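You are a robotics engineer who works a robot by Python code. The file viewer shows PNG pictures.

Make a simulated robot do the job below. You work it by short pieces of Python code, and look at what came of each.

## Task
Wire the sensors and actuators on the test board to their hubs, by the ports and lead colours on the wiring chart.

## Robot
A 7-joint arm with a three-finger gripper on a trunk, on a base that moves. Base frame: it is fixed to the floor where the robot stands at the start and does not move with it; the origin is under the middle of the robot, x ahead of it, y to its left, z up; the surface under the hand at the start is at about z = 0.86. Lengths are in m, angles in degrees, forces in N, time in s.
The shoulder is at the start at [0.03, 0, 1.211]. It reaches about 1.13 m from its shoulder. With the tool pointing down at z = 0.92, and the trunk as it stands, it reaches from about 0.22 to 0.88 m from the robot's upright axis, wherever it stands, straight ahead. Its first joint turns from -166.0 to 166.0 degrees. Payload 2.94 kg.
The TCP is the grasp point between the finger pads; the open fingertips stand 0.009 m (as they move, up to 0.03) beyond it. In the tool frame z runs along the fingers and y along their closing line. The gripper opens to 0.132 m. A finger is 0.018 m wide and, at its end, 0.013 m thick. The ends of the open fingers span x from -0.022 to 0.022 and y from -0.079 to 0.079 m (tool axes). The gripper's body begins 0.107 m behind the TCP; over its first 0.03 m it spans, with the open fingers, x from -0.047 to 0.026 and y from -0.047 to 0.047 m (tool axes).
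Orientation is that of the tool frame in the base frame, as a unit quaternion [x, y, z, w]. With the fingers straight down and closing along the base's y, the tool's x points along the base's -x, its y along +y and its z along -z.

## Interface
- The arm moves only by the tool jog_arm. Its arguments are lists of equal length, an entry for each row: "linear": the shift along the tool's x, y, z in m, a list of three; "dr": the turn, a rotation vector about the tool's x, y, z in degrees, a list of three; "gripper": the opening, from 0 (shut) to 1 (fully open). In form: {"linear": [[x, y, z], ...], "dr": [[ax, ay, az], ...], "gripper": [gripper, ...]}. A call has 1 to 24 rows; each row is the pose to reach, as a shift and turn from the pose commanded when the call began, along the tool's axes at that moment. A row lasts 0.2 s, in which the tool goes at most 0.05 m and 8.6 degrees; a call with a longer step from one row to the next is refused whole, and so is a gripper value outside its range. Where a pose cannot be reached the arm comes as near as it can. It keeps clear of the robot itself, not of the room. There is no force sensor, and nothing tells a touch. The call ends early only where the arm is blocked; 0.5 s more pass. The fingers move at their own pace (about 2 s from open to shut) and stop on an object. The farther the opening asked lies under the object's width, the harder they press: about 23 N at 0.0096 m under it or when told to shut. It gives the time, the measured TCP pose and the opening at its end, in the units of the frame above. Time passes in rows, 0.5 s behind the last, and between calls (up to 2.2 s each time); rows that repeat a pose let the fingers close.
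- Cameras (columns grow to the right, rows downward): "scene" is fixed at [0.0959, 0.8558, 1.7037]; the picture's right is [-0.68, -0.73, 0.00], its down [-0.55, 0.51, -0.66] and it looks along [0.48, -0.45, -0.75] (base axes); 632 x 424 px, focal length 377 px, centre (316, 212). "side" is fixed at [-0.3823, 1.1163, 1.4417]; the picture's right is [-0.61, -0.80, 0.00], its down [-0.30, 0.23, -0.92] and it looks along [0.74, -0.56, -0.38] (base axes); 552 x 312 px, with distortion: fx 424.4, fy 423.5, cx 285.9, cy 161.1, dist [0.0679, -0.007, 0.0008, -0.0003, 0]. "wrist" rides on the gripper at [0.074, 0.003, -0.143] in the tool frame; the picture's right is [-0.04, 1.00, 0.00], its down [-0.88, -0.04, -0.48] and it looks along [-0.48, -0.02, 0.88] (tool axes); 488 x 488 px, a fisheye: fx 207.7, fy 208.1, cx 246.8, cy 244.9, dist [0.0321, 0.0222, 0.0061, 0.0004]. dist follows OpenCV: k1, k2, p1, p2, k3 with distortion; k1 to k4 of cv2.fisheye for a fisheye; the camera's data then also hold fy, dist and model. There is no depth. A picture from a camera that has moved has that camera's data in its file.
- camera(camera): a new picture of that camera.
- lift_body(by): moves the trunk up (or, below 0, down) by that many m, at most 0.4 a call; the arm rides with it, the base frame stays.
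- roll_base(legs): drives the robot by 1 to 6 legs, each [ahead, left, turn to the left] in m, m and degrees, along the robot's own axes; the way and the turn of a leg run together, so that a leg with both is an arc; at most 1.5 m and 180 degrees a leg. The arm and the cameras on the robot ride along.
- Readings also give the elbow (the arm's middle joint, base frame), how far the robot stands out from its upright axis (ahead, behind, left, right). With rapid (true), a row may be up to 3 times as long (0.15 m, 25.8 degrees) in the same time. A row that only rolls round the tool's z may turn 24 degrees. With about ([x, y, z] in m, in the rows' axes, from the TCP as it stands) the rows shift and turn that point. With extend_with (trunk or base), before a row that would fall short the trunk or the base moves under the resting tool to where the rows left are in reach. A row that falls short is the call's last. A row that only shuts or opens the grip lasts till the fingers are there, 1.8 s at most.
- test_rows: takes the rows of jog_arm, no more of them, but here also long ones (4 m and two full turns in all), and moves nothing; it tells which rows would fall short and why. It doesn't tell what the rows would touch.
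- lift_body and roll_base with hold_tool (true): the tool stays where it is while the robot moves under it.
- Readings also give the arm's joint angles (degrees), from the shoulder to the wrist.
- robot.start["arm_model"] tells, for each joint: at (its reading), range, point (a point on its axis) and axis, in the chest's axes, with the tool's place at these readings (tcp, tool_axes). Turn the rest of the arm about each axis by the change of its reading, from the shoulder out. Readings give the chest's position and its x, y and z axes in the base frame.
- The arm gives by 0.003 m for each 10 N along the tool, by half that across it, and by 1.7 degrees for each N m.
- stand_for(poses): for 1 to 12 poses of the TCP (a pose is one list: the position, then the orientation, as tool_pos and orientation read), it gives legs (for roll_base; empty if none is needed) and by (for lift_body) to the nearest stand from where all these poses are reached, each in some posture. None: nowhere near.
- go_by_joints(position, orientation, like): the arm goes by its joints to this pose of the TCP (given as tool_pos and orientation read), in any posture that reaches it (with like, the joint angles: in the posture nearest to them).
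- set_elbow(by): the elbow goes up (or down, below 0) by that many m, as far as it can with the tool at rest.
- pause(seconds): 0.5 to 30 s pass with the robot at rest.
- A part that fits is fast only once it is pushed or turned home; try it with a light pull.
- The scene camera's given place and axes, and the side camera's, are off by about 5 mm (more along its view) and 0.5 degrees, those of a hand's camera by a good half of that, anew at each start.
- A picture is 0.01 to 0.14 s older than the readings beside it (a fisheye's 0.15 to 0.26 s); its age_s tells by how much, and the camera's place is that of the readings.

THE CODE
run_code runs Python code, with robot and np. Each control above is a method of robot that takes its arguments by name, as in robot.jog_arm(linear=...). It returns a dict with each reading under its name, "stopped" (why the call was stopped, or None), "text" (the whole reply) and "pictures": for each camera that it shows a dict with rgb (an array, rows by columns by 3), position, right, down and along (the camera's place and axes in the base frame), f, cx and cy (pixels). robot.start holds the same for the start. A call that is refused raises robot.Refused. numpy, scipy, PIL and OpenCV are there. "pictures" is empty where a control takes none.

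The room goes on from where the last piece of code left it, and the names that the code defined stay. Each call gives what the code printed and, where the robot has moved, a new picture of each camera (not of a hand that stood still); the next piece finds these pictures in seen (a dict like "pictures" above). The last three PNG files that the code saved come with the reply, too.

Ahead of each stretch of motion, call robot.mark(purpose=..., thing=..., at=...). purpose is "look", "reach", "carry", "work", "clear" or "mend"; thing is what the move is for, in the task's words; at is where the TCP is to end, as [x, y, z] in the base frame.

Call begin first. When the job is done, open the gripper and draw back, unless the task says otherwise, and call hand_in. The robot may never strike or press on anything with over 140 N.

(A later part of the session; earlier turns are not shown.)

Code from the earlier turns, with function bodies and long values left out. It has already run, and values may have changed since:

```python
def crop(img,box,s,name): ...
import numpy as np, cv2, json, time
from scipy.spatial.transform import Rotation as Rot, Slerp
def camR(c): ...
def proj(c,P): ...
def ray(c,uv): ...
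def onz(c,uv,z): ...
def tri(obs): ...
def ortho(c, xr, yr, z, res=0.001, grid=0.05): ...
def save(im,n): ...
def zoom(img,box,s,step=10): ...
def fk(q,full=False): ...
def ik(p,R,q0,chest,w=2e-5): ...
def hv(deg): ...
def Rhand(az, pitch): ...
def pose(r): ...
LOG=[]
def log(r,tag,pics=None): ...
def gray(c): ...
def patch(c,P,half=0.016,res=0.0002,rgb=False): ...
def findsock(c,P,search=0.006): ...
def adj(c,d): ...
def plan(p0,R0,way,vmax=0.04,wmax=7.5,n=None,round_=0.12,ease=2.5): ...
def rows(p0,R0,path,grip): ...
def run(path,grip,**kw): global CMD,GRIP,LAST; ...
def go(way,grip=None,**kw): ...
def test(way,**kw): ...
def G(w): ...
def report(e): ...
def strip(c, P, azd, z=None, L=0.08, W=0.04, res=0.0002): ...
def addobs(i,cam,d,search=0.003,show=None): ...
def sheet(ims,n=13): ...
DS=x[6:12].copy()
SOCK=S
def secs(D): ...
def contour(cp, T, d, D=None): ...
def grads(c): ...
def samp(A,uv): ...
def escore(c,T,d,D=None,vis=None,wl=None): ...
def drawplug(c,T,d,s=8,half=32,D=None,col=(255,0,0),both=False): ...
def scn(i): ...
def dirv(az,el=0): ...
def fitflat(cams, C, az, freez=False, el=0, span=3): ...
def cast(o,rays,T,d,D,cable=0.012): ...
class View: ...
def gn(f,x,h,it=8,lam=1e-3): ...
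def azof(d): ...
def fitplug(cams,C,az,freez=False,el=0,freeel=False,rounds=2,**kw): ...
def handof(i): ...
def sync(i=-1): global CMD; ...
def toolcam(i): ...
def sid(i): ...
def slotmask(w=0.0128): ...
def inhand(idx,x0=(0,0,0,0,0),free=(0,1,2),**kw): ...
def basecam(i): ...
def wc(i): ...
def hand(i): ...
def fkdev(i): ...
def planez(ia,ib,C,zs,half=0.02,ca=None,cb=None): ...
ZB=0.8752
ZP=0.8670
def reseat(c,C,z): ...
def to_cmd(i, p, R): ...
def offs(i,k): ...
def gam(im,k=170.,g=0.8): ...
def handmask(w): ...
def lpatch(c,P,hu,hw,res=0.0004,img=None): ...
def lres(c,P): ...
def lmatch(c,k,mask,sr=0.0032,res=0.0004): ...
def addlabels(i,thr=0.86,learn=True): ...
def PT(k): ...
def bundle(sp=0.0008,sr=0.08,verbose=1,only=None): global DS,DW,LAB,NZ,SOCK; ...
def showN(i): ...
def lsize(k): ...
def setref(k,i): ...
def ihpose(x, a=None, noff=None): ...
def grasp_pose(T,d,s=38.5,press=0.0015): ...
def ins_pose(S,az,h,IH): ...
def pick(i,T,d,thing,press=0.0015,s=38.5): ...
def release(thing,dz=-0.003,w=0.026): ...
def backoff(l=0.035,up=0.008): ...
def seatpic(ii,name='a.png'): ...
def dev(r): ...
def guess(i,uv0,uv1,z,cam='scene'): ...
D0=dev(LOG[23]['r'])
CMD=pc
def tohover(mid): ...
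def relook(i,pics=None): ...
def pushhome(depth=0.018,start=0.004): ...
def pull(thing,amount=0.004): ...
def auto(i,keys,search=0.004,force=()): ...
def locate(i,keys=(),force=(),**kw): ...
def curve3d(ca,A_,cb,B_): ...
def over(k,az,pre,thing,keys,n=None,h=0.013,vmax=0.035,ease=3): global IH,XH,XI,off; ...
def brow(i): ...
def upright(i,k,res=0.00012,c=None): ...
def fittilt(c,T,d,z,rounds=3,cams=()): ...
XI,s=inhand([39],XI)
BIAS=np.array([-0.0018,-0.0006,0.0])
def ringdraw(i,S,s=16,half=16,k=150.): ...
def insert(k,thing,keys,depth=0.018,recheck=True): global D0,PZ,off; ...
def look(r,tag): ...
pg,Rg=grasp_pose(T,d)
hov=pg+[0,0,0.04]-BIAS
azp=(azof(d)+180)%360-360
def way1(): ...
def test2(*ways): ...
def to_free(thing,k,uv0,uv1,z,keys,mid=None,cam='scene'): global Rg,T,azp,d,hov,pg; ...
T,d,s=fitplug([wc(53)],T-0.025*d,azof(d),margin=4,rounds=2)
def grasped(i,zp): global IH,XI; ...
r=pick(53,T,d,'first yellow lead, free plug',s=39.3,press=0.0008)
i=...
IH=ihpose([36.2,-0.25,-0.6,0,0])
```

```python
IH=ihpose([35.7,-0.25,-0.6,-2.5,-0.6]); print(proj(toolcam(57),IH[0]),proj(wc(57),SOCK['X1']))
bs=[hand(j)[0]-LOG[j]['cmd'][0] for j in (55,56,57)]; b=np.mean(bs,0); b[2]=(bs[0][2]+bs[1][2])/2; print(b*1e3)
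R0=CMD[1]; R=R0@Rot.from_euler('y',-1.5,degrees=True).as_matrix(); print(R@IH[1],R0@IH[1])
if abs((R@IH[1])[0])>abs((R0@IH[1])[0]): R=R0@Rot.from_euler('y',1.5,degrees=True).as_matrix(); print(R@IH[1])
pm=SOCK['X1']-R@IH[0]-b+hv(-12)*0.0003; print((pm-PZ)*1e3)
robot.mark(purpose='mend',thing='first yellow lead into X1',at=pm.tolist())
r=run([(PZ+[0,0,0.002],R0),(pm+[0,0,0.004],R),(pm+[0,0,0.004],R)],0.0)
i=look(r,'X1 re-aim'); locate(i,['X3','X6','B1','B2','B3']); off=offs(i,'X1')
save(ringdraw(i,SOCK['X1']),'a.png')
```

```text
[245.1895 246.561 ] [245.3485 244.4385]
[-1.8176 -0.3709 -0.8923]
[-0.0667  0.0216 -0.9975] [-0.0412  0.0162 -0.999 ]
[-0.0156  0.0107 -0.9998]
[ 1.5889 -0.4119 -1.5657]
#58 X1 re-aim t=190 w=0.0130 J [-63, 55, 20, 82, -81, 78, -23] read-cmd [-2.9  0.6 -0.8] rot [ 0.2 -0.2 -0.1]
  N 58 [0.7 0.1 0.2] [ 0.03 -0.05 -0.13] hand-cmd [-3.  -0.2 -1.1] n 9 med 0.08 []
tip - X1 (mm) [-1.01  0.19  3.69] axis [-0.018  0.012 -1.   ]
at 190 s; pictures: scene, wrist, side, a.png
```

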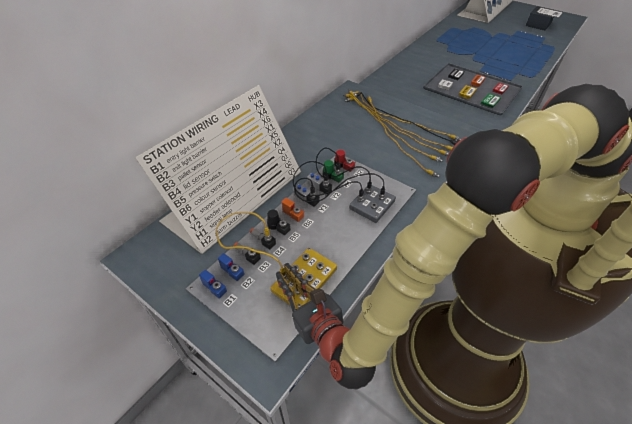

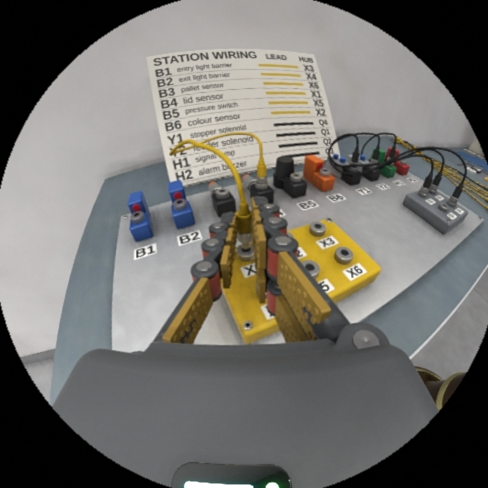

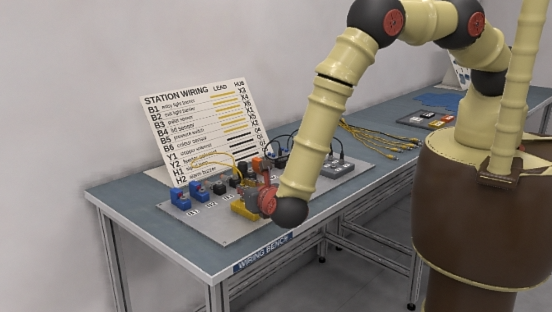

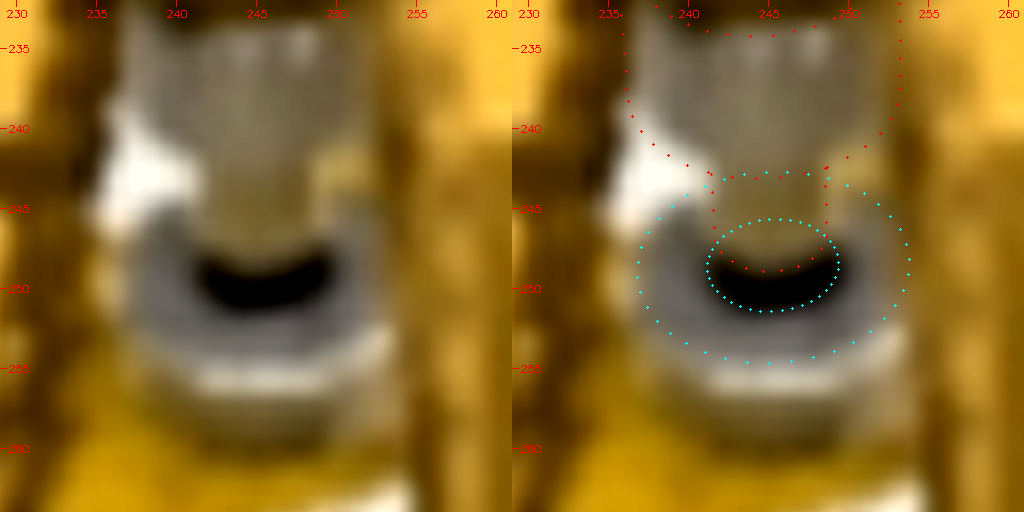

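```python
off=np.array([-0.0003,0.0002,0.004])
ok=insert('X1','first yellow lead',['X3','X6','B1','B2','B3'],recheck=False)
```

```text
#59 entry X1 t=191 w=0.0130 J [-62, 56, 20, 81, -81, 78, -22] read-cmd [-3.2 -0.6  1.4] rot [ 0.  -0.1 -0. ]
  N 59 [-0.5 -0.1  0.7] [-0.03  0.02 -0.03] hand-cmd [-2.4 -0.3  1. ] n 8 med 0.11 []
tip - X1 (mm) [ 0.   -0.09 -2.59] axis [-0.016  0.012 -1.   ]
entry lag [1.78 2.2  0.1 ] slip px 0.1
push lag [5.74 9.1  0.93]
#60 home X1 t=192 w=0.0130 J [-62, 58, 20, 80, -81, 79, -23] read-cmd [-3.4  1.   8.9] rot [-0.1  1.   0. ]
  N 60 [ 0.8 -0.   0.9] [ 0.06 -0.    0.03] hand-cmd [-3.   0.1  8.1] n 8 med 0.14 []
tip - X1 (mm) [-0.05  0.05 -8.56] axis [-0.     0.006 -1.   ]
slip px 0.5
at 193 s; pictures: scene, wrist, side, a.png
```

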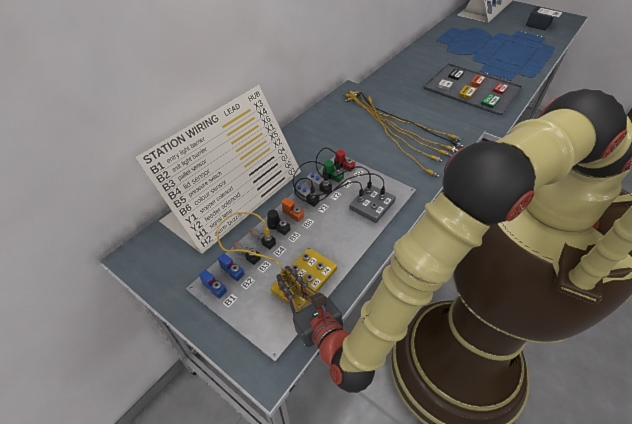

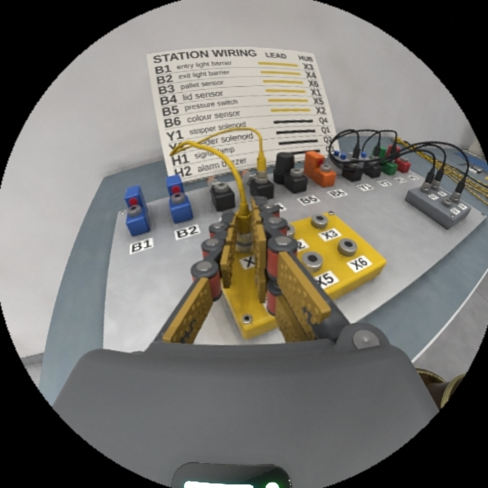

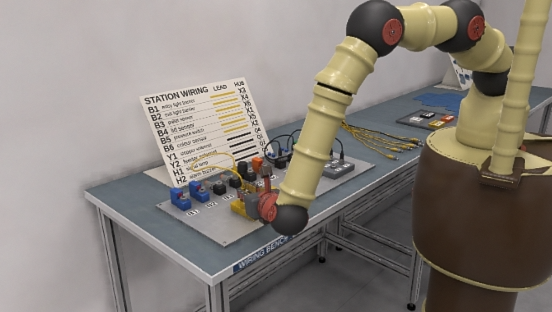

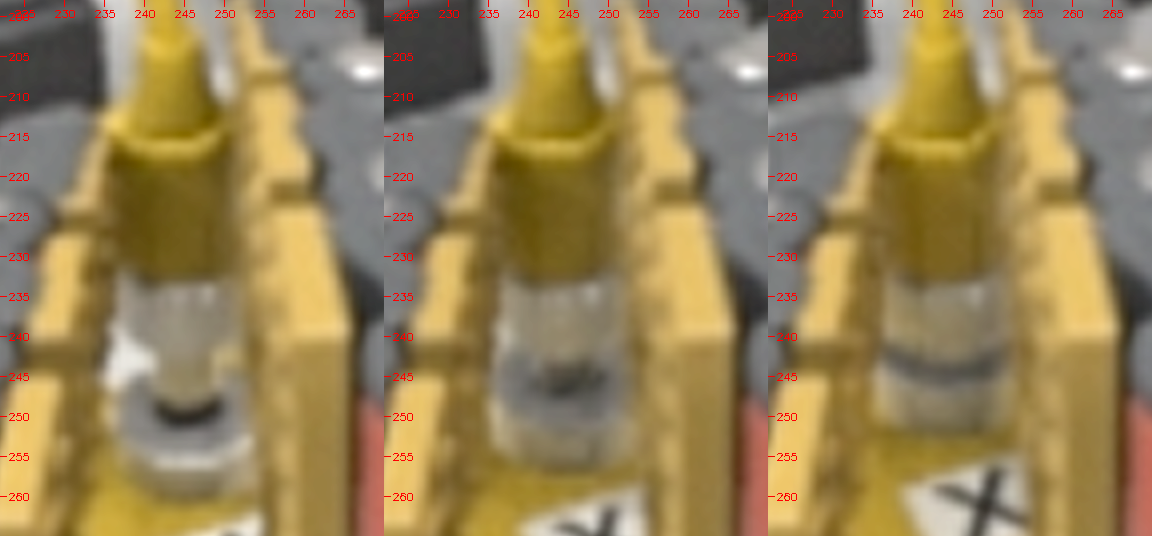

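```python
def regrip(k,thing,keys,up=0.0045):
    global IH,D0
    i0=len(LOG)-1; o=offs(i0,k); R=CMD[1]; pn=PZ+[0,0,o[2]]; p1=pn+[0,0,up]
    robot.mark(purpose='mend',thing=thing+' in '+k+', grip anew',at=p1.tolist())
    r=run([(pn,R),(pn,R),(p1,R),(p1,R)],[0,G(0.02),G(0.02),0.0])
    D0=dev(r); rest=0.0113+o[2]
    r=run([(p1-[0,0,h],R) for h in np.linspace(0,rest+0.007,5)[1:]],0.0); print('push lag',(dev(r)-D0).round(2))
    IH=(IH[0]+IH[1]*up,IH[1]); j=look(r,'pressed '+k); locate(j,keys); offs(j,k); seatpic([i0,j,52])
regrip('X1','first yellow lead',['X3','X6','B1','B2','B3'])
```

```text
tip - X1 (mm) [-0.05  0.05 -8.56] axis [-0.     0.006 -1.   ]
push lag [4.27 7.64 0.69]
#61 pressed X1 t=196 w=0.0130 J [-62, 57, 20, 80, -81, 79, -23] read-cmd [-3.2  0.3  5.9] rot [-0.1  0.5 -0.1]
  N 61 [ 0.3 -0.1  0.9] [ 0.03 -0.   -0.  ] hand-cmd [-2.6 -0.1  5.3] n 8 med 0.08 []
tip - X1 (mm) [  0.09  -0.18 -11.83] axis [-0.007  0.007 -1.   ]
at 196 s; pictures: scene, wrist, side, a.png
```

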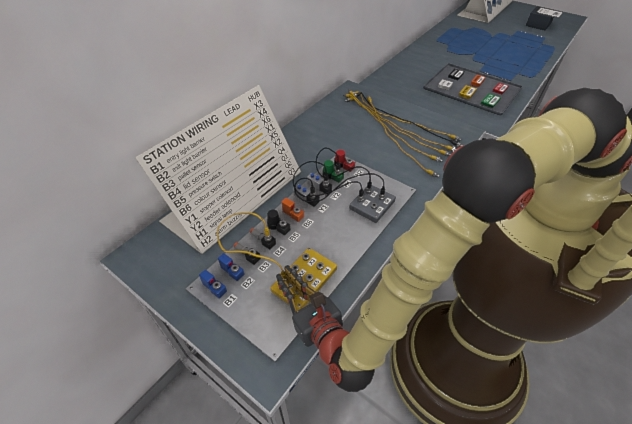

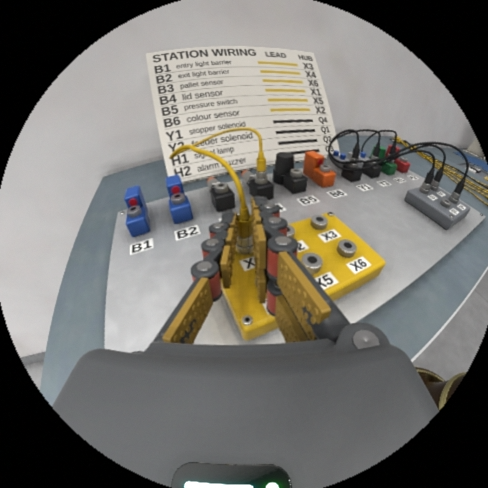

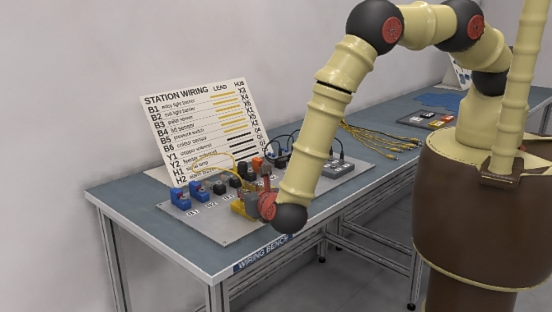

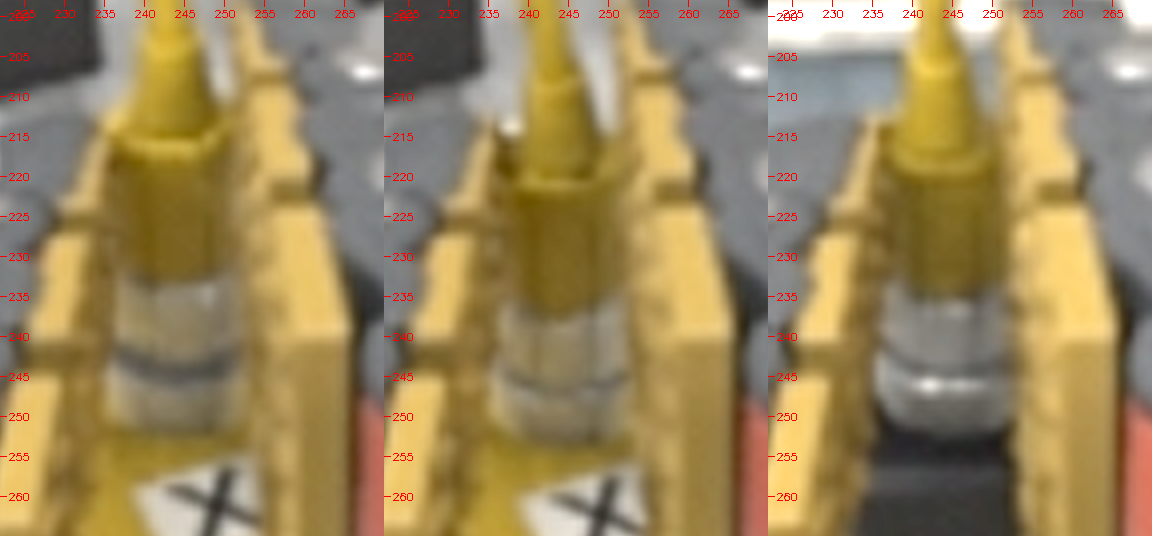

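```python
save(np.hstack([ortho(wc(45),(0.72,1.08),(-0.32,-0.08),0.868,res=0.0004),ortho(wc(46),(0.72,1.08),(-0.32,-0.08),0.868,res=0.0004)]),'a.png')
save(zoom(scn(61)['rgb'],(335,80,470,190),8),'b.png')
```

```text
at 196 s; pictures: a.png, b.png
```

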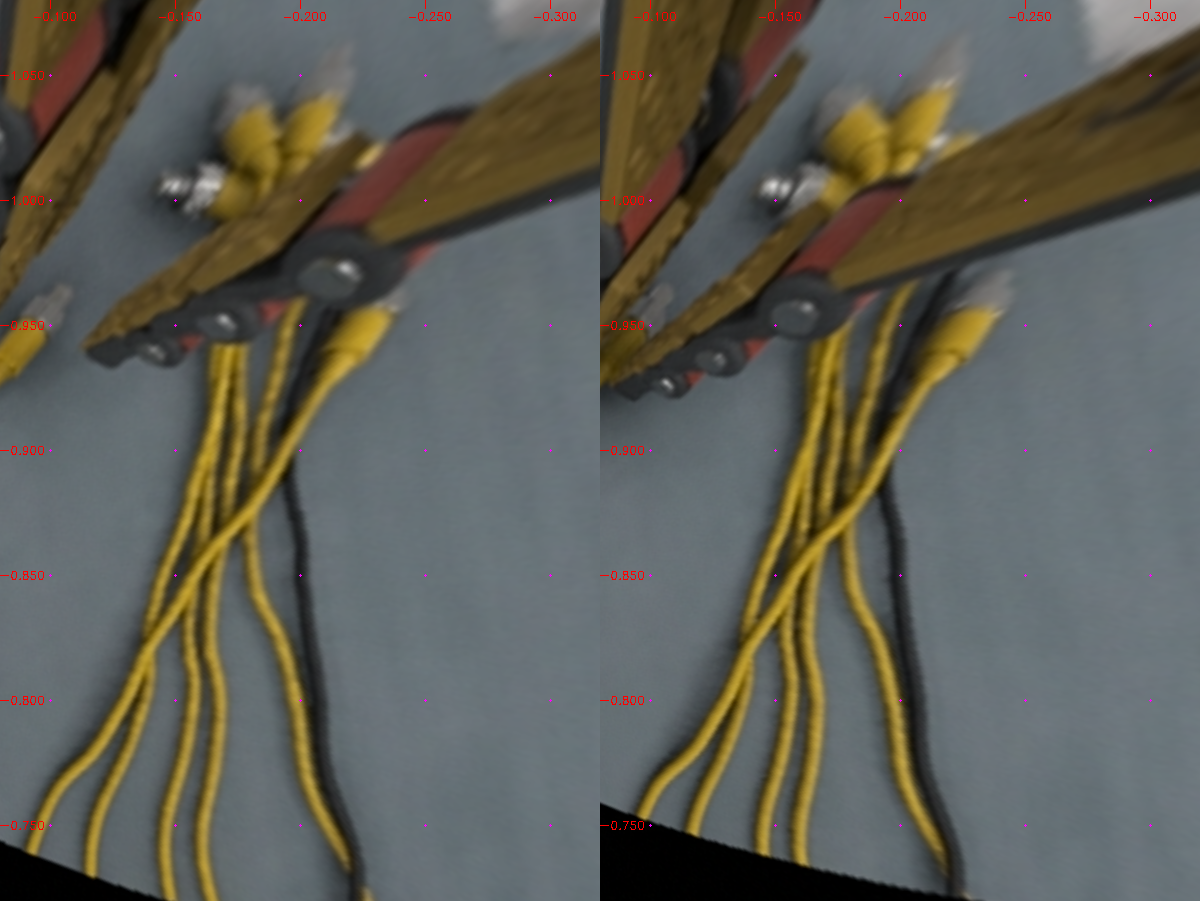

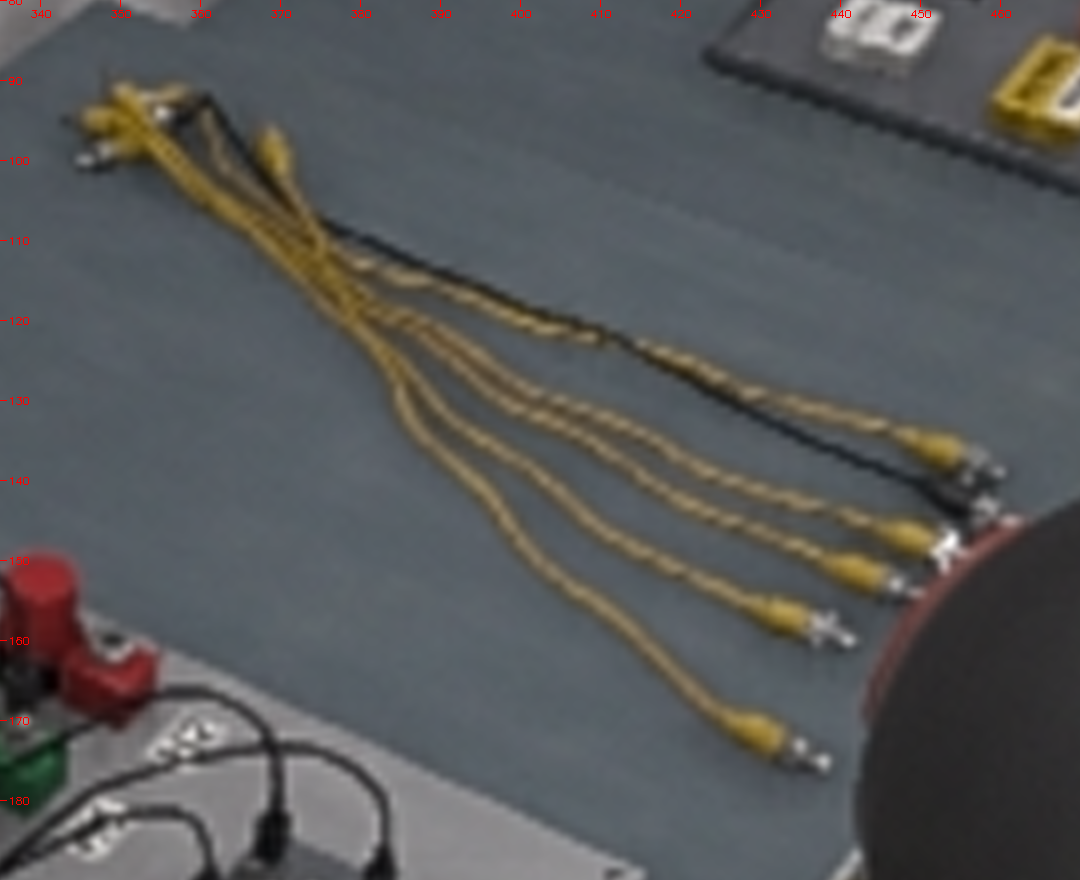

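```python
def leave(thing,way,dz=-0.003,**kw):
    p,R=CMD; pn=p+[0,0,dz]; robot.mark(purpose='clear',thing=thing,at=np.array(way[0][0]).tolist())
    path=plan(pn,R,way,**kw)
    return run([(pn,R),(pn,R)]+[q[:2] for q in path],[0.0]+[G(0.028)]*(len(path)+1))
def to_near(prev,thing,uv0,uv1,cam='scene',seed=None):
    global T,d,pg,Rg,hov,azp
    if seed is None: T,d=guess(len(LOG)-1,uv0,uv1,ZP,cam)
    else: T,d=seed
    pg,Rg=grasp_pose(T,d); hov=pg+[0,0,0.04]-BIAS; azp=azof(d)%360-180-360
    az0=azof(CMD[1][:,2]); p=CMD[0]
    def w1(): return [backoff(),(np.r_[p[:2]-hv(az0)[:2]*0.035+[0,-0.02],1.09],az0-18,36),([0.49,0.33,1.15],-90,72),([0.53,0.17,1.15],-160,95)]
    w2=[([0.55,0.06,1.13],-220,100),([0.54,hov[1]*0.8,1.07],-285,98),(hov+[0,0,0.05],azp+14,104),(hov,Rg)]
    n1=len(plan(*CMD,w1(),vmax=0.046,wmax=9.5,ease=1.5,tail=0)); print(n1)
    if not test2(w1(),w2): print('NOT REACHABLE'); return None
    if not pull(prev): print('PULL FAILED'); return None
    r=leave(prev,w1(),vmax=0.047,wmax=8.4,ease=1.3,tail=0)
    if r.get('bad'): return None
    robot.mark(purpose='reach',thing=thing+', near plug',at=pg.tolist())
    path=plan(*CMD,w2,vmax=0.045,wmax=8.4,ease=1.3,tail=3); print(len(path))
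    r=run(path,G(0.028))
    i=look(r,'hover near'); locate(i,['Q3','H2'])
    T,d,s=fitplug([wc(i)],T-0.025*d,azof(d),margin=4,rounds=4); print(T,round(azof(d),1),round(s,1))
    a,b,s2=fittilt(wc(i),T,d,ZP); print('tilt %.1f'%np.degrees(np.arcsin(b[2])),round(s2,1))
    save(drawplug(wc(i),T,d,8,28,both=True),'a.png'); return i
T,d=guess(61,(439,176.3),(424,169.5),ZP)
pg,Rg=grasp_pose(T,d); hov=pg+[0,0,0.04]-BIAS; azp=azof(d)%360-540; az0=azof(CMD[1][:,2]); p=CMD[0]
w1=[backoff(),(np.r_[p[:2]-hv(az0)[:2]*0.035+[0,-0.02],1.09],az0-18,36),([0.49,0.33,1.15],-90,72),([0.53,0.17,1.15],-160,95)]
w2=[([0.55,0.06,1.13],-220,100),([0.54,hov[1]*0.8,1.07],-285,98),(hov+[0,0,0.05],azp+14,104),(hov,Rg)]
print(azp,test2(w1,w2),len(plan(*CMD,w1,vmax=0.047,wmax=8.4,ease=1.3,tail=0)),len(plan(w1[-1][0],Rhand(*w1[-1][1:]),w2,vmax=0.045,wmax=8.4,ease=1.3,tail=3)))
for nm,az in (('pick',azp),):
    A0=Rot.from_euler('z',19.65,degrees=True).as_matrix()
    print(ik(A0.T@(pg-LAST['chest position']),A0.T@Rg,[25,25,20,105,5,40,160],np.zeros(3)))
```

```text
plug [ 0.4871 -0.047   0.867 ] -173.6 3.5
ik worst 0.0000 min [-64.  -8.  12.  80. -80.  37. -40.] max [ 28.  58.  32. 126.   0.  78. 171.] step [ 9.  9.  4.  5. 14.  5. 14.]
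-353.60159802275456 True 23 26
(array([ 28.4823,  23.3357,  32.6181, 107.3391,  -7.883 ,  32.5897, 172.    ]), np.float64(4.6662018648622646e-05))
at 196 s; pictures: none, as the robot has not moved
```

```python
def leave(thing,way,dz=-0.003,rapid=False,**kw):
    p,R=CMD; pn=p+[0,0,dz]; robot.mark(purpose='clear',thing=thing,at=np.array(way[0][0]).tolist())
    path=plan(pn,R,way,**kw); assert len(path)<=22,len(path)
    return run([(pn,R),(pn,R)]+[q[:2] for q in path],[0.0]+[G(0.028)]*(len(path)+1),**({'rapid':True} if rapid else {}))
def to_near(prev,thing,seed,daz=0):
    global T,d,pg,Rg,hov,azp
    T,d=seed; dd=hv(azof(d)+daz)
    pg,Rg=grasp_pose(T-0.036*d+0.036*dd,dd); hov=pg+[0,0,0.04]-BIAS; azp=azof(dd)%360-540
    az0=azof(CMD[1][:,2]); p=CMD[0]
    def w1(): return [backoff(),(np.r_[p[:2]-hv(az0)[:2]*0.035+[0,-0.02],1.09],az0-18,36),([0.49,0.33,1.15],-90,72),([0.53,0.17,1.15],-165,95)]
    w2=[([0.55,0.06,1.13],-220,100),([0.55,hov[1]*0.8,1.07],-285,98),(hov+[0,0,0.05],azp+14,104),(hov,Rg)]
    if not test2(w1(),w2): print('NOT REACHABLE'); return None
    if not pull(prev): print('PULL FAILED'); return None
    r=leave(prev,w1(),vmax=0.05,wmax=9.5,ease=2,tail=0,n=22,rapid=True)
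    if r.get('bad'): return None
    robot.mark(purpose='reach',thing=thing+', near plug',at=pg.tolist())
    path=plan(*CMD,w2,vmax=0.045,wmax=9.5,ease=2,tail=4,n=24)
    r=run(path,G(0.028),rapid=True)
    i=look(r,'hover near'); locate(i,['Q3','H2'])
    T,d,s=fitplug([wc(i)],T-0.025*d,azof(d),margin=4,rounds=4); print(T,round(azof(d),1),round(s,1))
    a,b,s2=fittilt(wc(i),T,d,ZP); print('tilt %.1f'%np.degrees(np.arcsin(b[2])),round(s2,1))
    save(drawplug(wc(i),T,d,8,28,both=True),'a.png'); return i
i=to_near('first yellow lead in X1','second yellow lead',(T,d),daz=5)
```

```text
ik worst 0.0000 min [-64.  -8.  12.  80. -80.  37. -40.] max [ 28.  58.  33. 125.  -1.  78. 169.] step [ 9.  9.  4.  5. 14.  4. 15.]
pull lag [-4.38 -3.4  -0.39] hand rose 0.6 mm of 11.6
#62 hover near t=208 w=0.0278 J [27, 14, 36, 107, -9, 37, 169] read-cmd [-2.3 -1.3  0.2] rot [-0.1 -0.4  0. ]
  N 62 [-0.3 -0.4 -0.6] [-0.01  0.02 -0.01] hand-cmd [-1.7 -0.9  0.3] n 1 med 0.02 []
[ 0.4862 -0.0454  0.867 ] -175.7 4.3
tilt -2.6 4.3
at 208 s; pictures: scene, wrist, side, a.png
```

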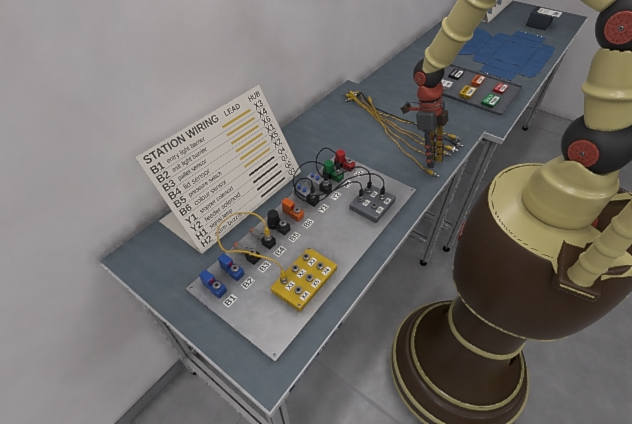

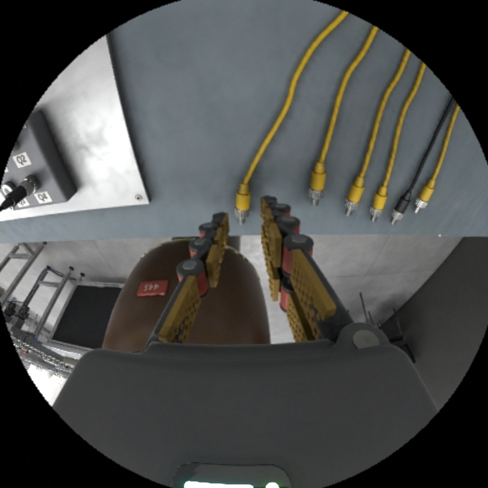

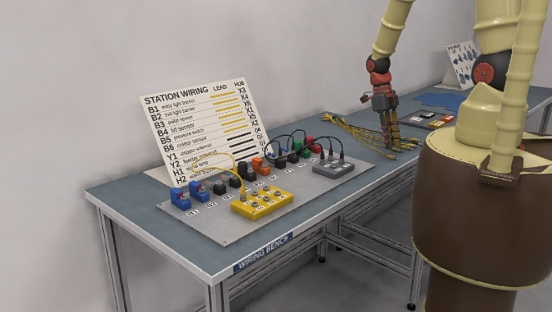

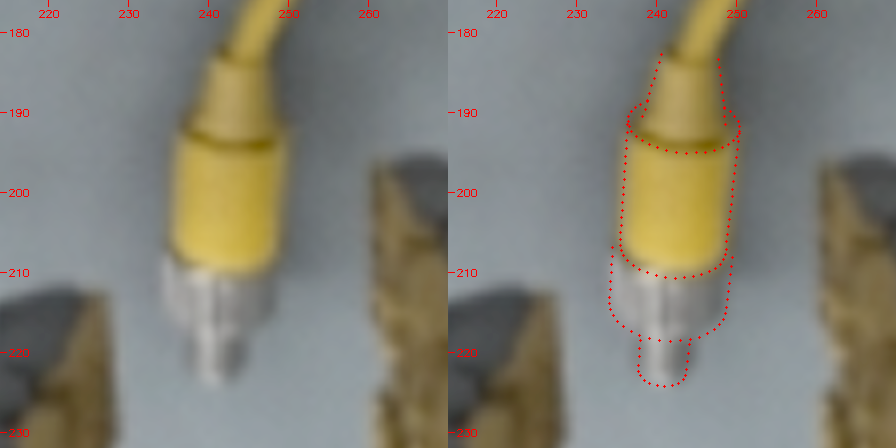

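```python
dd=hv(190.0); Tq=T-0.036*d+0.036*dd
r=pick(62,Tq,dd,'second yellow lead, near plug',s=40.0,press=0.0008)
i=look(r,'closed'); print(grasped(i,ZP))
def HP(H,z,az,pitch): return (np.r_[np.array(H)-0.075*hv(az)[:2],z],az,pitch)
p0=CMD[0].copy(); az0=azof(CMD[1][:,0])
wa=[(p0+[0.003,0,0.05],az0+2,106),([0.56,-0.07,1.10],az0+15,100),([0.63,-0.12,1.27],50,92),HP([0.68,-0.07],1.40,90,92),HP([0.64,-0.03],1.50,125,98)]
wb=[HP([0.58,0.10],1.51,190,100),HP([0.52,0.26],1.50,255,85),HP([0.47,0.385],1.42,300,55)]
ph,Rh=ins_pose(SOCK['B6'],12,0.013,IH)
wl=[HP([0.472,0.385],1.32,325,42),([0.52,0.395,1.25],345,32),([0.61,0.40,1.10],5,20)]
print(test2(wa,wb,wl+[(ph,Rh)]),len(plan(*CMD,wa,vmax=0.045,wmax=8.2,ease=2.5,tail=0)),len(plan(wa[-1][0],Rhand(*wa[-1][1:]),wb,vmax=0.045,wmax=8.4,ease=3,tail=0)))
```

```text
#63 closed t=210 w=0.0123 J [27, 18, 39, 105, -9, 33, 170] read-cmd [ 0.3 -0.7  1.1] rot [ 0.1 -0.1 -0. ]
in hand [39.35 -0.01 -1.38  0.    0.  ] 5.2 low corner z 0.8583 tip z-plane 0.1 mm
True
ik worst 0.0000 min [ -58.   -0.    2.   72. -137.   34.  -55.] max [ 37.  24.  56. 111.  -1. 106. 170.] step [ 8. 10. 10. 11. 23. 13. 16.]
True 21 25
at 210 s; pictures: scene, wrist, side, g.png
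```

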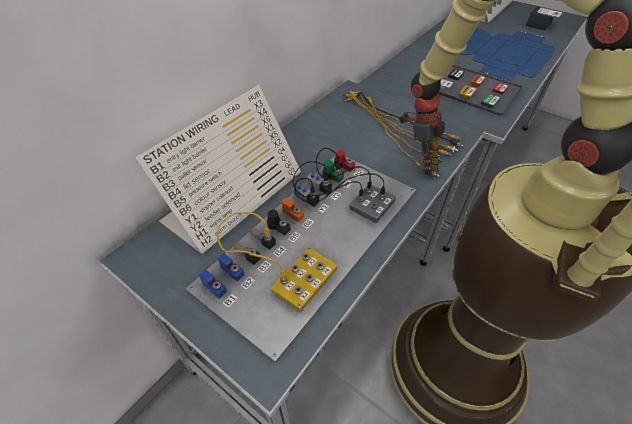

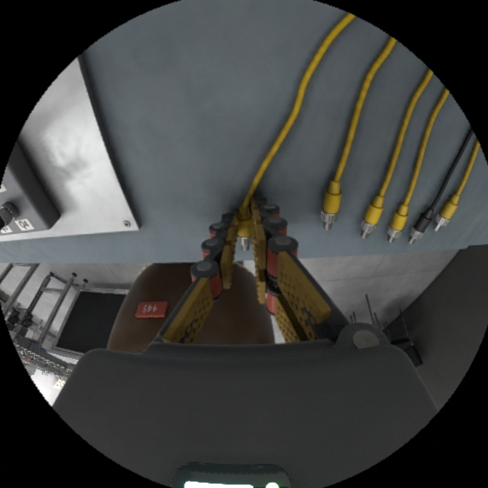

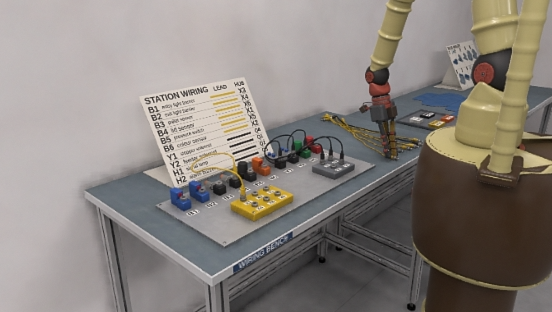

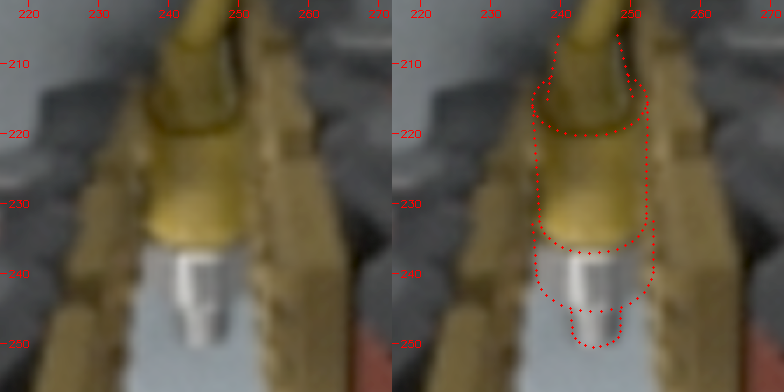

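```python
def hangpos(i,show=True):
    # locate the hanging plug: fit the vertical model near where it should hang
    az=azof(CMD[1][:,0]+CMD[1][:,2]); H=np.r_[CMD[0][:2]+0.075*hv(az)[:2],CMD[0][2]-0.46]
    ims=[]
    for c in (scn(i),sid(i)):
        u=proj(c,H); im=zoom(c['rgb'],(u[0]-25,u[1]-35,u[0]+25,u[1]+20),6); cv2.drawMarker(im,(int((u[0]-int(u[0]-25))*6),int((u[1]-int(u[1]-35))*6)),(255,0,0),cv2.MARKER_CROSS,10,1); ims.append(cv2.resize(im,(300,330)))
    save(np.hstack(ims),'h.png'); print('expected tip',H)
def carry(wa,wb,thing,k):
    robot.mark(purpose='carry',thing=thing+' to '+k,at=(SOCK[k]+[-0.025,0,0.05]).tolist())
    r=go(wa,0.0,n=24,ease=2.5,tail=0,vmax=0.045,wmax=8.2)
    if r.get('bad'): return None
    i0=look(r,'lifted')
    save(np.hstack([LOG[i0]['pics']['scene']['rgb'][0:240,280:520],LOG[i0]['pics']['side']['rgb'][:240,250:480]]),'b.png')
    if r['width']<0.011: print('LOST'); return None
    r=go(wb,0.0,n=24,vmax=0.045,wmax=8.2,ease=4,tail=0); i=look(r,'hanging'); hangpos(i); return i
wa[-1]=HP([0.64,-0.03],1.50,135,98)
wb=[HP([0.58,0.10],1.51,190,100),HP([0.52,0.27],1.505,245,88),HP([0.47,0.385],1.43,285,64)]
i=carry(wa,wb,'second yellow lead','B6')
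```

```text
#64 lifted t=216 w=0.0123 J [30, 8, 2, 71, -5, 92, 35] read-cmd [ 1.5 -0.9  0.8] rot [ 0.  -0.1  0.1]
#65 hanging t=222 w=0.0123 J [-44, 16, 6, 70, -18, 108, -44] read-cmd [-1.1  2.1 -0.9] rot [-0.1 -0.   0.1]
expected tip [0.47  0.385 0.97 ]
at 222 s; pictures: scene, wrist, side, b.png, h.png
```

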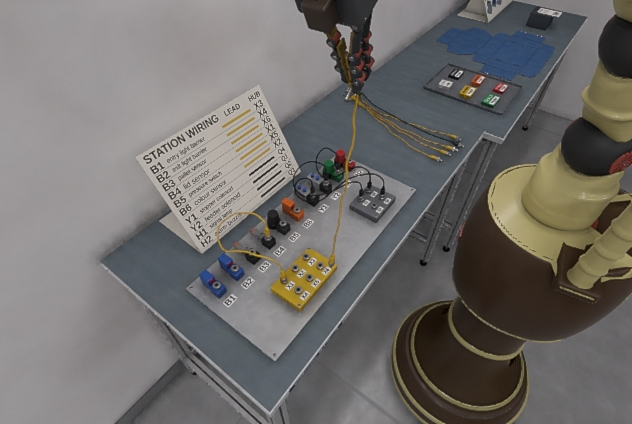

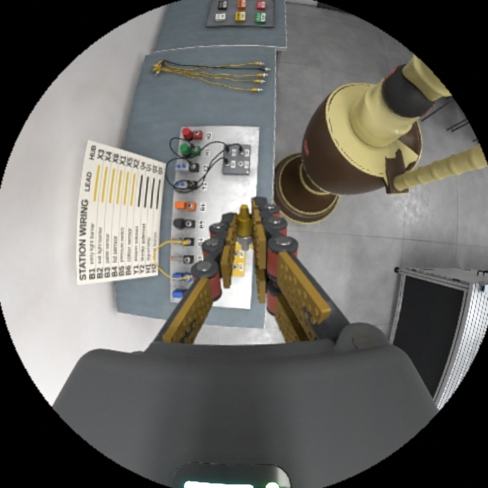

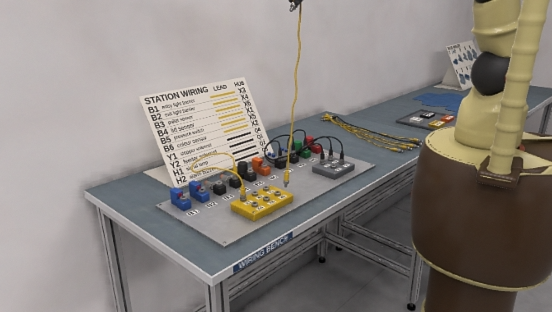

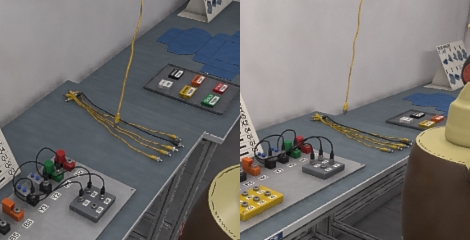

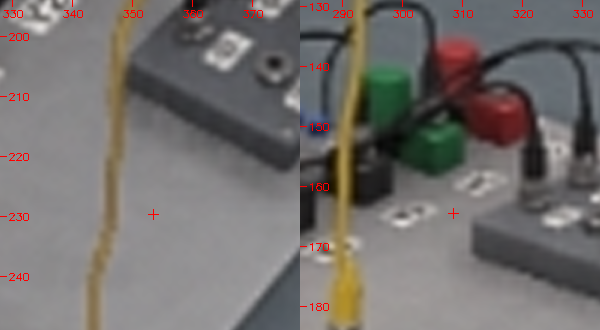

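```python
ims=[]
for pics in (LOG[65]['pics'],seen):
    ims+= [zoom(pics['scene']['rgb'],(310,235,360,280),6),zoom(pics['side']['rgb'],(265,155,315,200),6)]
save(np.hstack(ims),'a.png')
print(tri([(scn(65),np.array([331,269.])),(sid(65),np.array([286,188.]))]),CMD[0])
```

```text
(array([0.4395, 0.491 , 0.9383]), [array([ 0.54, -0.13]), array([-0.48,  0.09])]) [0.4506 0.4574 1.43  ]
at 222 s; pictures: a.png
```

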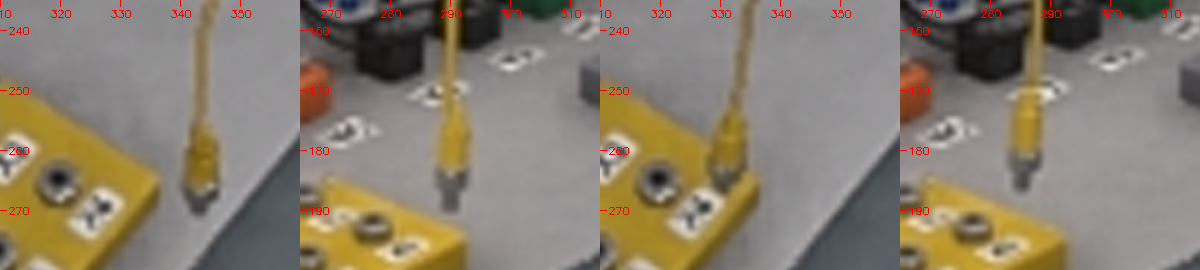

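```python
def lowtip(c,bg,u0,half=(45,45,35)):
    x0=int(u0[0]-half[0]); y0=int(u0[1]-half[1]); x1=int(u0[0]+half[0]); y1=int(u0[1]+half[2])
    a=c['rgb'][y0:y1,x0:x1].astype(float); b=bg['rgb'][y0:y1,x0:x1].astype(float); b*=np.median(a)/np.median(b)
    D=cv2.GaussianBlur(np.abs(a-b).max(2),(0,0),0.8); m=(D>22).astype(np.uint8)
    m=cv2.morphologyEx(m,cv2.MORPH_CLOSE,np.ones((7,3),np.uint8)); n,l,st,_=cv2.connectedComponentsWithStats(m)
    if n<2: return None
    k=1+np.argmax(st[1:,3]); ys,xs=np.where(l==k); yb=ys.max(); return np.array([x0+xs[ys>yb-6].mean(),y0+yb+0.0])
def watch(bgi,n=6,dt=0.5):
    out=[]; H=np.r_[CMD[0][:2]+0.03*hv(azof(CMD[1][:,0]+CMD[1][:,2]))[:2],CMD[0][2]-0.475]
    for j in range(n):
        if dt: r=robot.pause(seconds=dt)
        a=robot.camera(camera='scene')['pictures']['scene']; b=robot.camera(camera='side')['pictures']['side']; a=adj(a,DS)
        ua=lowtip(a,LOG[bgi]['pics']['scene'],proj(a,H)); ub=lowtip(b,LOG[bgi]['pics']['side'],proj(b,H))
        if ua is None or ub is None: print('none'); continue
        P,e=tri([(a,ua),(b,ub)]); out.append(P); print(r['clock'] if dt else '',ua.round(1),ub.round(1),P,np.abs(e).max().round(1))
    return np.array(out)
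Pw=watch(63,5)
```

```text
225.2 [340.7 251. ] [302.3 178. ] [0.4537 0.4328 0.9451] 3.7
226.1 [334.1 268. ] [286.7 187. ] [0.4359 0.488  0.9424] 0.6
227.0 [356.3 246. ] [307.6 181. ] [0.4513 0.3969 0.9297] 1.8
227.9 [338.9 255. ] [301.2 179. ] [0.4462 0.4449 0.9481] 4.3
228.7 [340.8 263. ] [289.9 186. ] [0.4379 0.4695 0.9404] 2.4
at 229 s; pictures: scene, wrist, side
```

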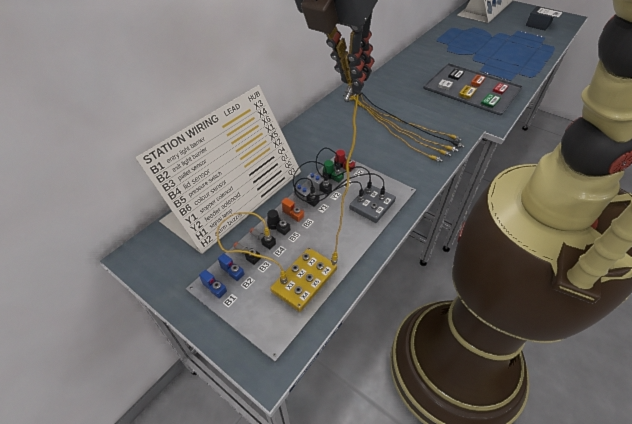

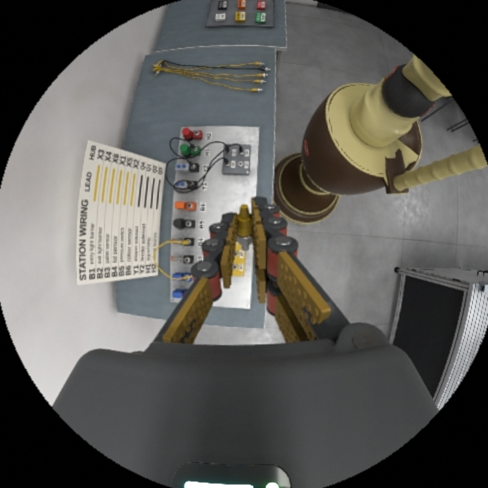

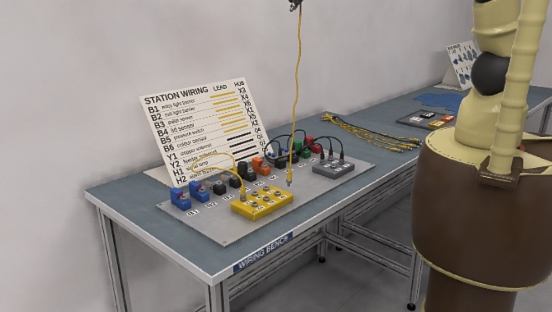

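```python
save(np.hstack([zoom(seen['scene']['rgb'],(320,40,385,130),7),zoom(seen['wrist']['rgb'],(215,185,275,275),7),np.pad(zoom(seen['side']['rgb'],(275,0,320,45),7),((0,315),(0,0),(0,0)))]),'a.png')
save(np.hstack([zoom(LOG[j]['pics']['wrist']['rgb'],(215,165,275,275),5) for j in (47,48,64,65)]),'b.png')
```

```text
at 229 s; pictures: a.png, b.png
```

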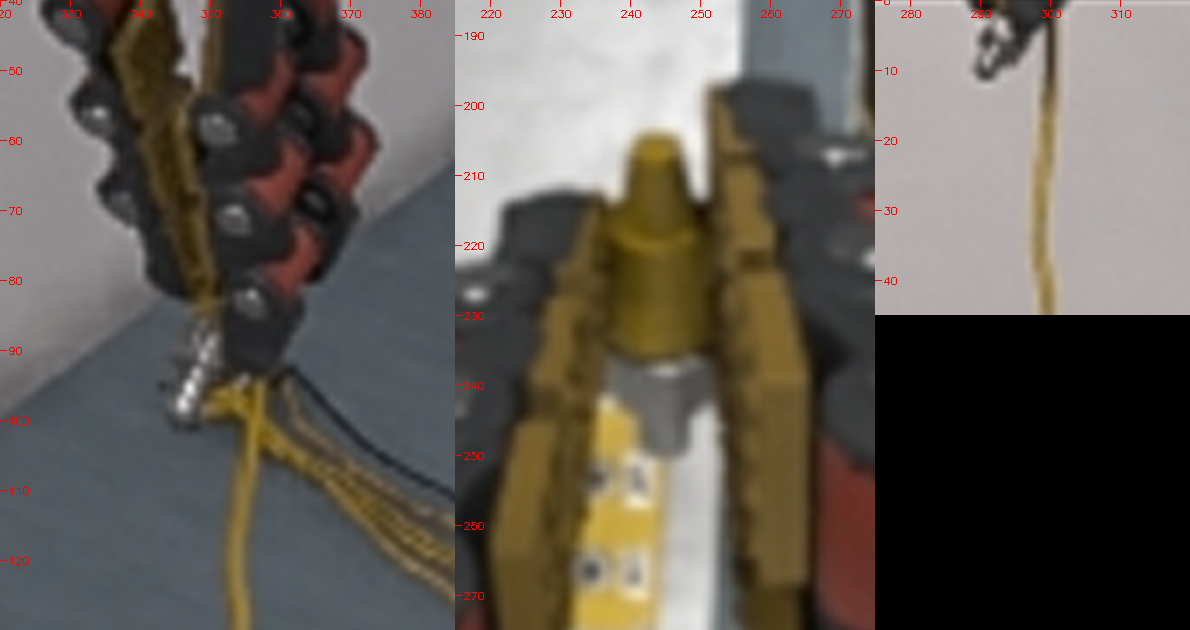

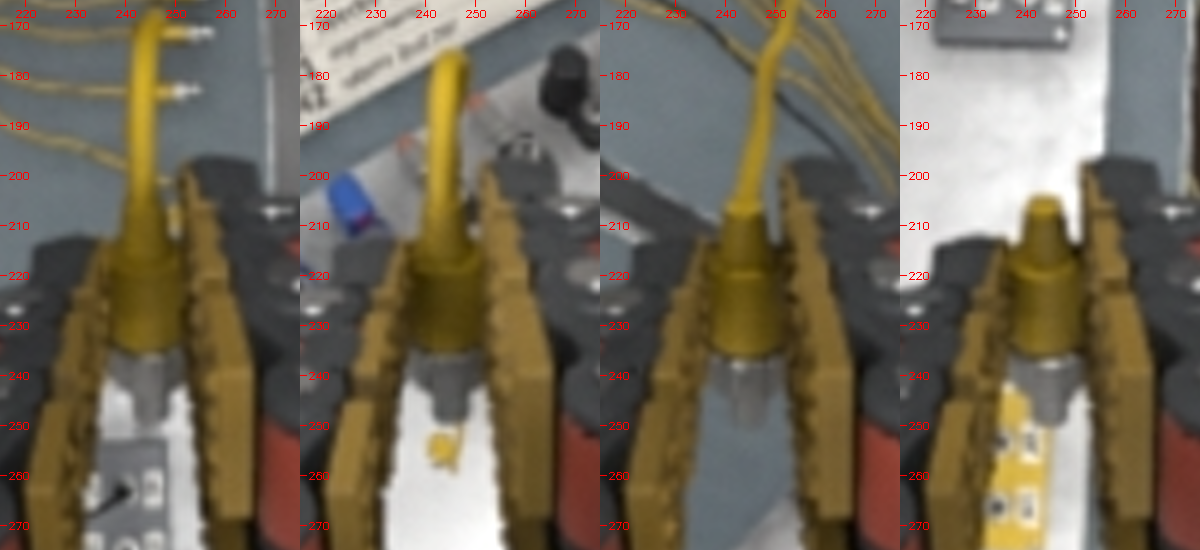

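```python
def HP(H,z,az,pitch,o=0.075): return (np.r_[np.array(H)-o*hv(az)[:2],z],az,pitch)
wl=[HP([0.475,0.385],1.352,305,56,0.02),HP([0.55,0.365],1.285,335,42,0.025),HP([0.635,0.385],1.12,0,24,0.03)]
ph,Rh=ins_pose(SOCK['B6'],12,0.013,IH); print(test2(wl+[(ph,Rh)]),len(plan(*CMD,wl+[(ph+[0,0,0.05],Rh),(ph,Rh)],vmax=0.04,wmax=8,ease=3)))
i=over('B6',12,wl,'second yellow lead',['B5','B3','B2','X3'],n=24,ease=3,h=0.016,vmax=0.04)
```

```text
ik worst 0.0000 min [ -46.   -2.    6.   71. -138.   55.  -62.] max [-33.  21.  61. 110. -19. 106.  -6.] step [ 3.  9. 12. 11. 25. 12. 18.]
True 20
#66 over B6 t=235 w=0.0123 J [-33, 20, 60, 93, -137, 69, -5] read-cmd [-1.1 -0.6 -0.2] rot [-0.2 -0.4  0.2]
  N 66 [-0.1  0.5 -0.1] [ 0.02  0.04 -0.  ] hand-cmd [-1.5 -0.5 -0.5] n 9 med 0.09 []
in hand now [39.68  0.01 -1.59  0.    0.  ] 5.4 at grip [39.35 -0.01 -1.38  0.    0.  ]
tip - B6 (mm) [-0.1   0.58 15.02] axis [-0.011  0.018 -1.   ]
at 235 s; pictures: scene, wrist, side, a.png
```

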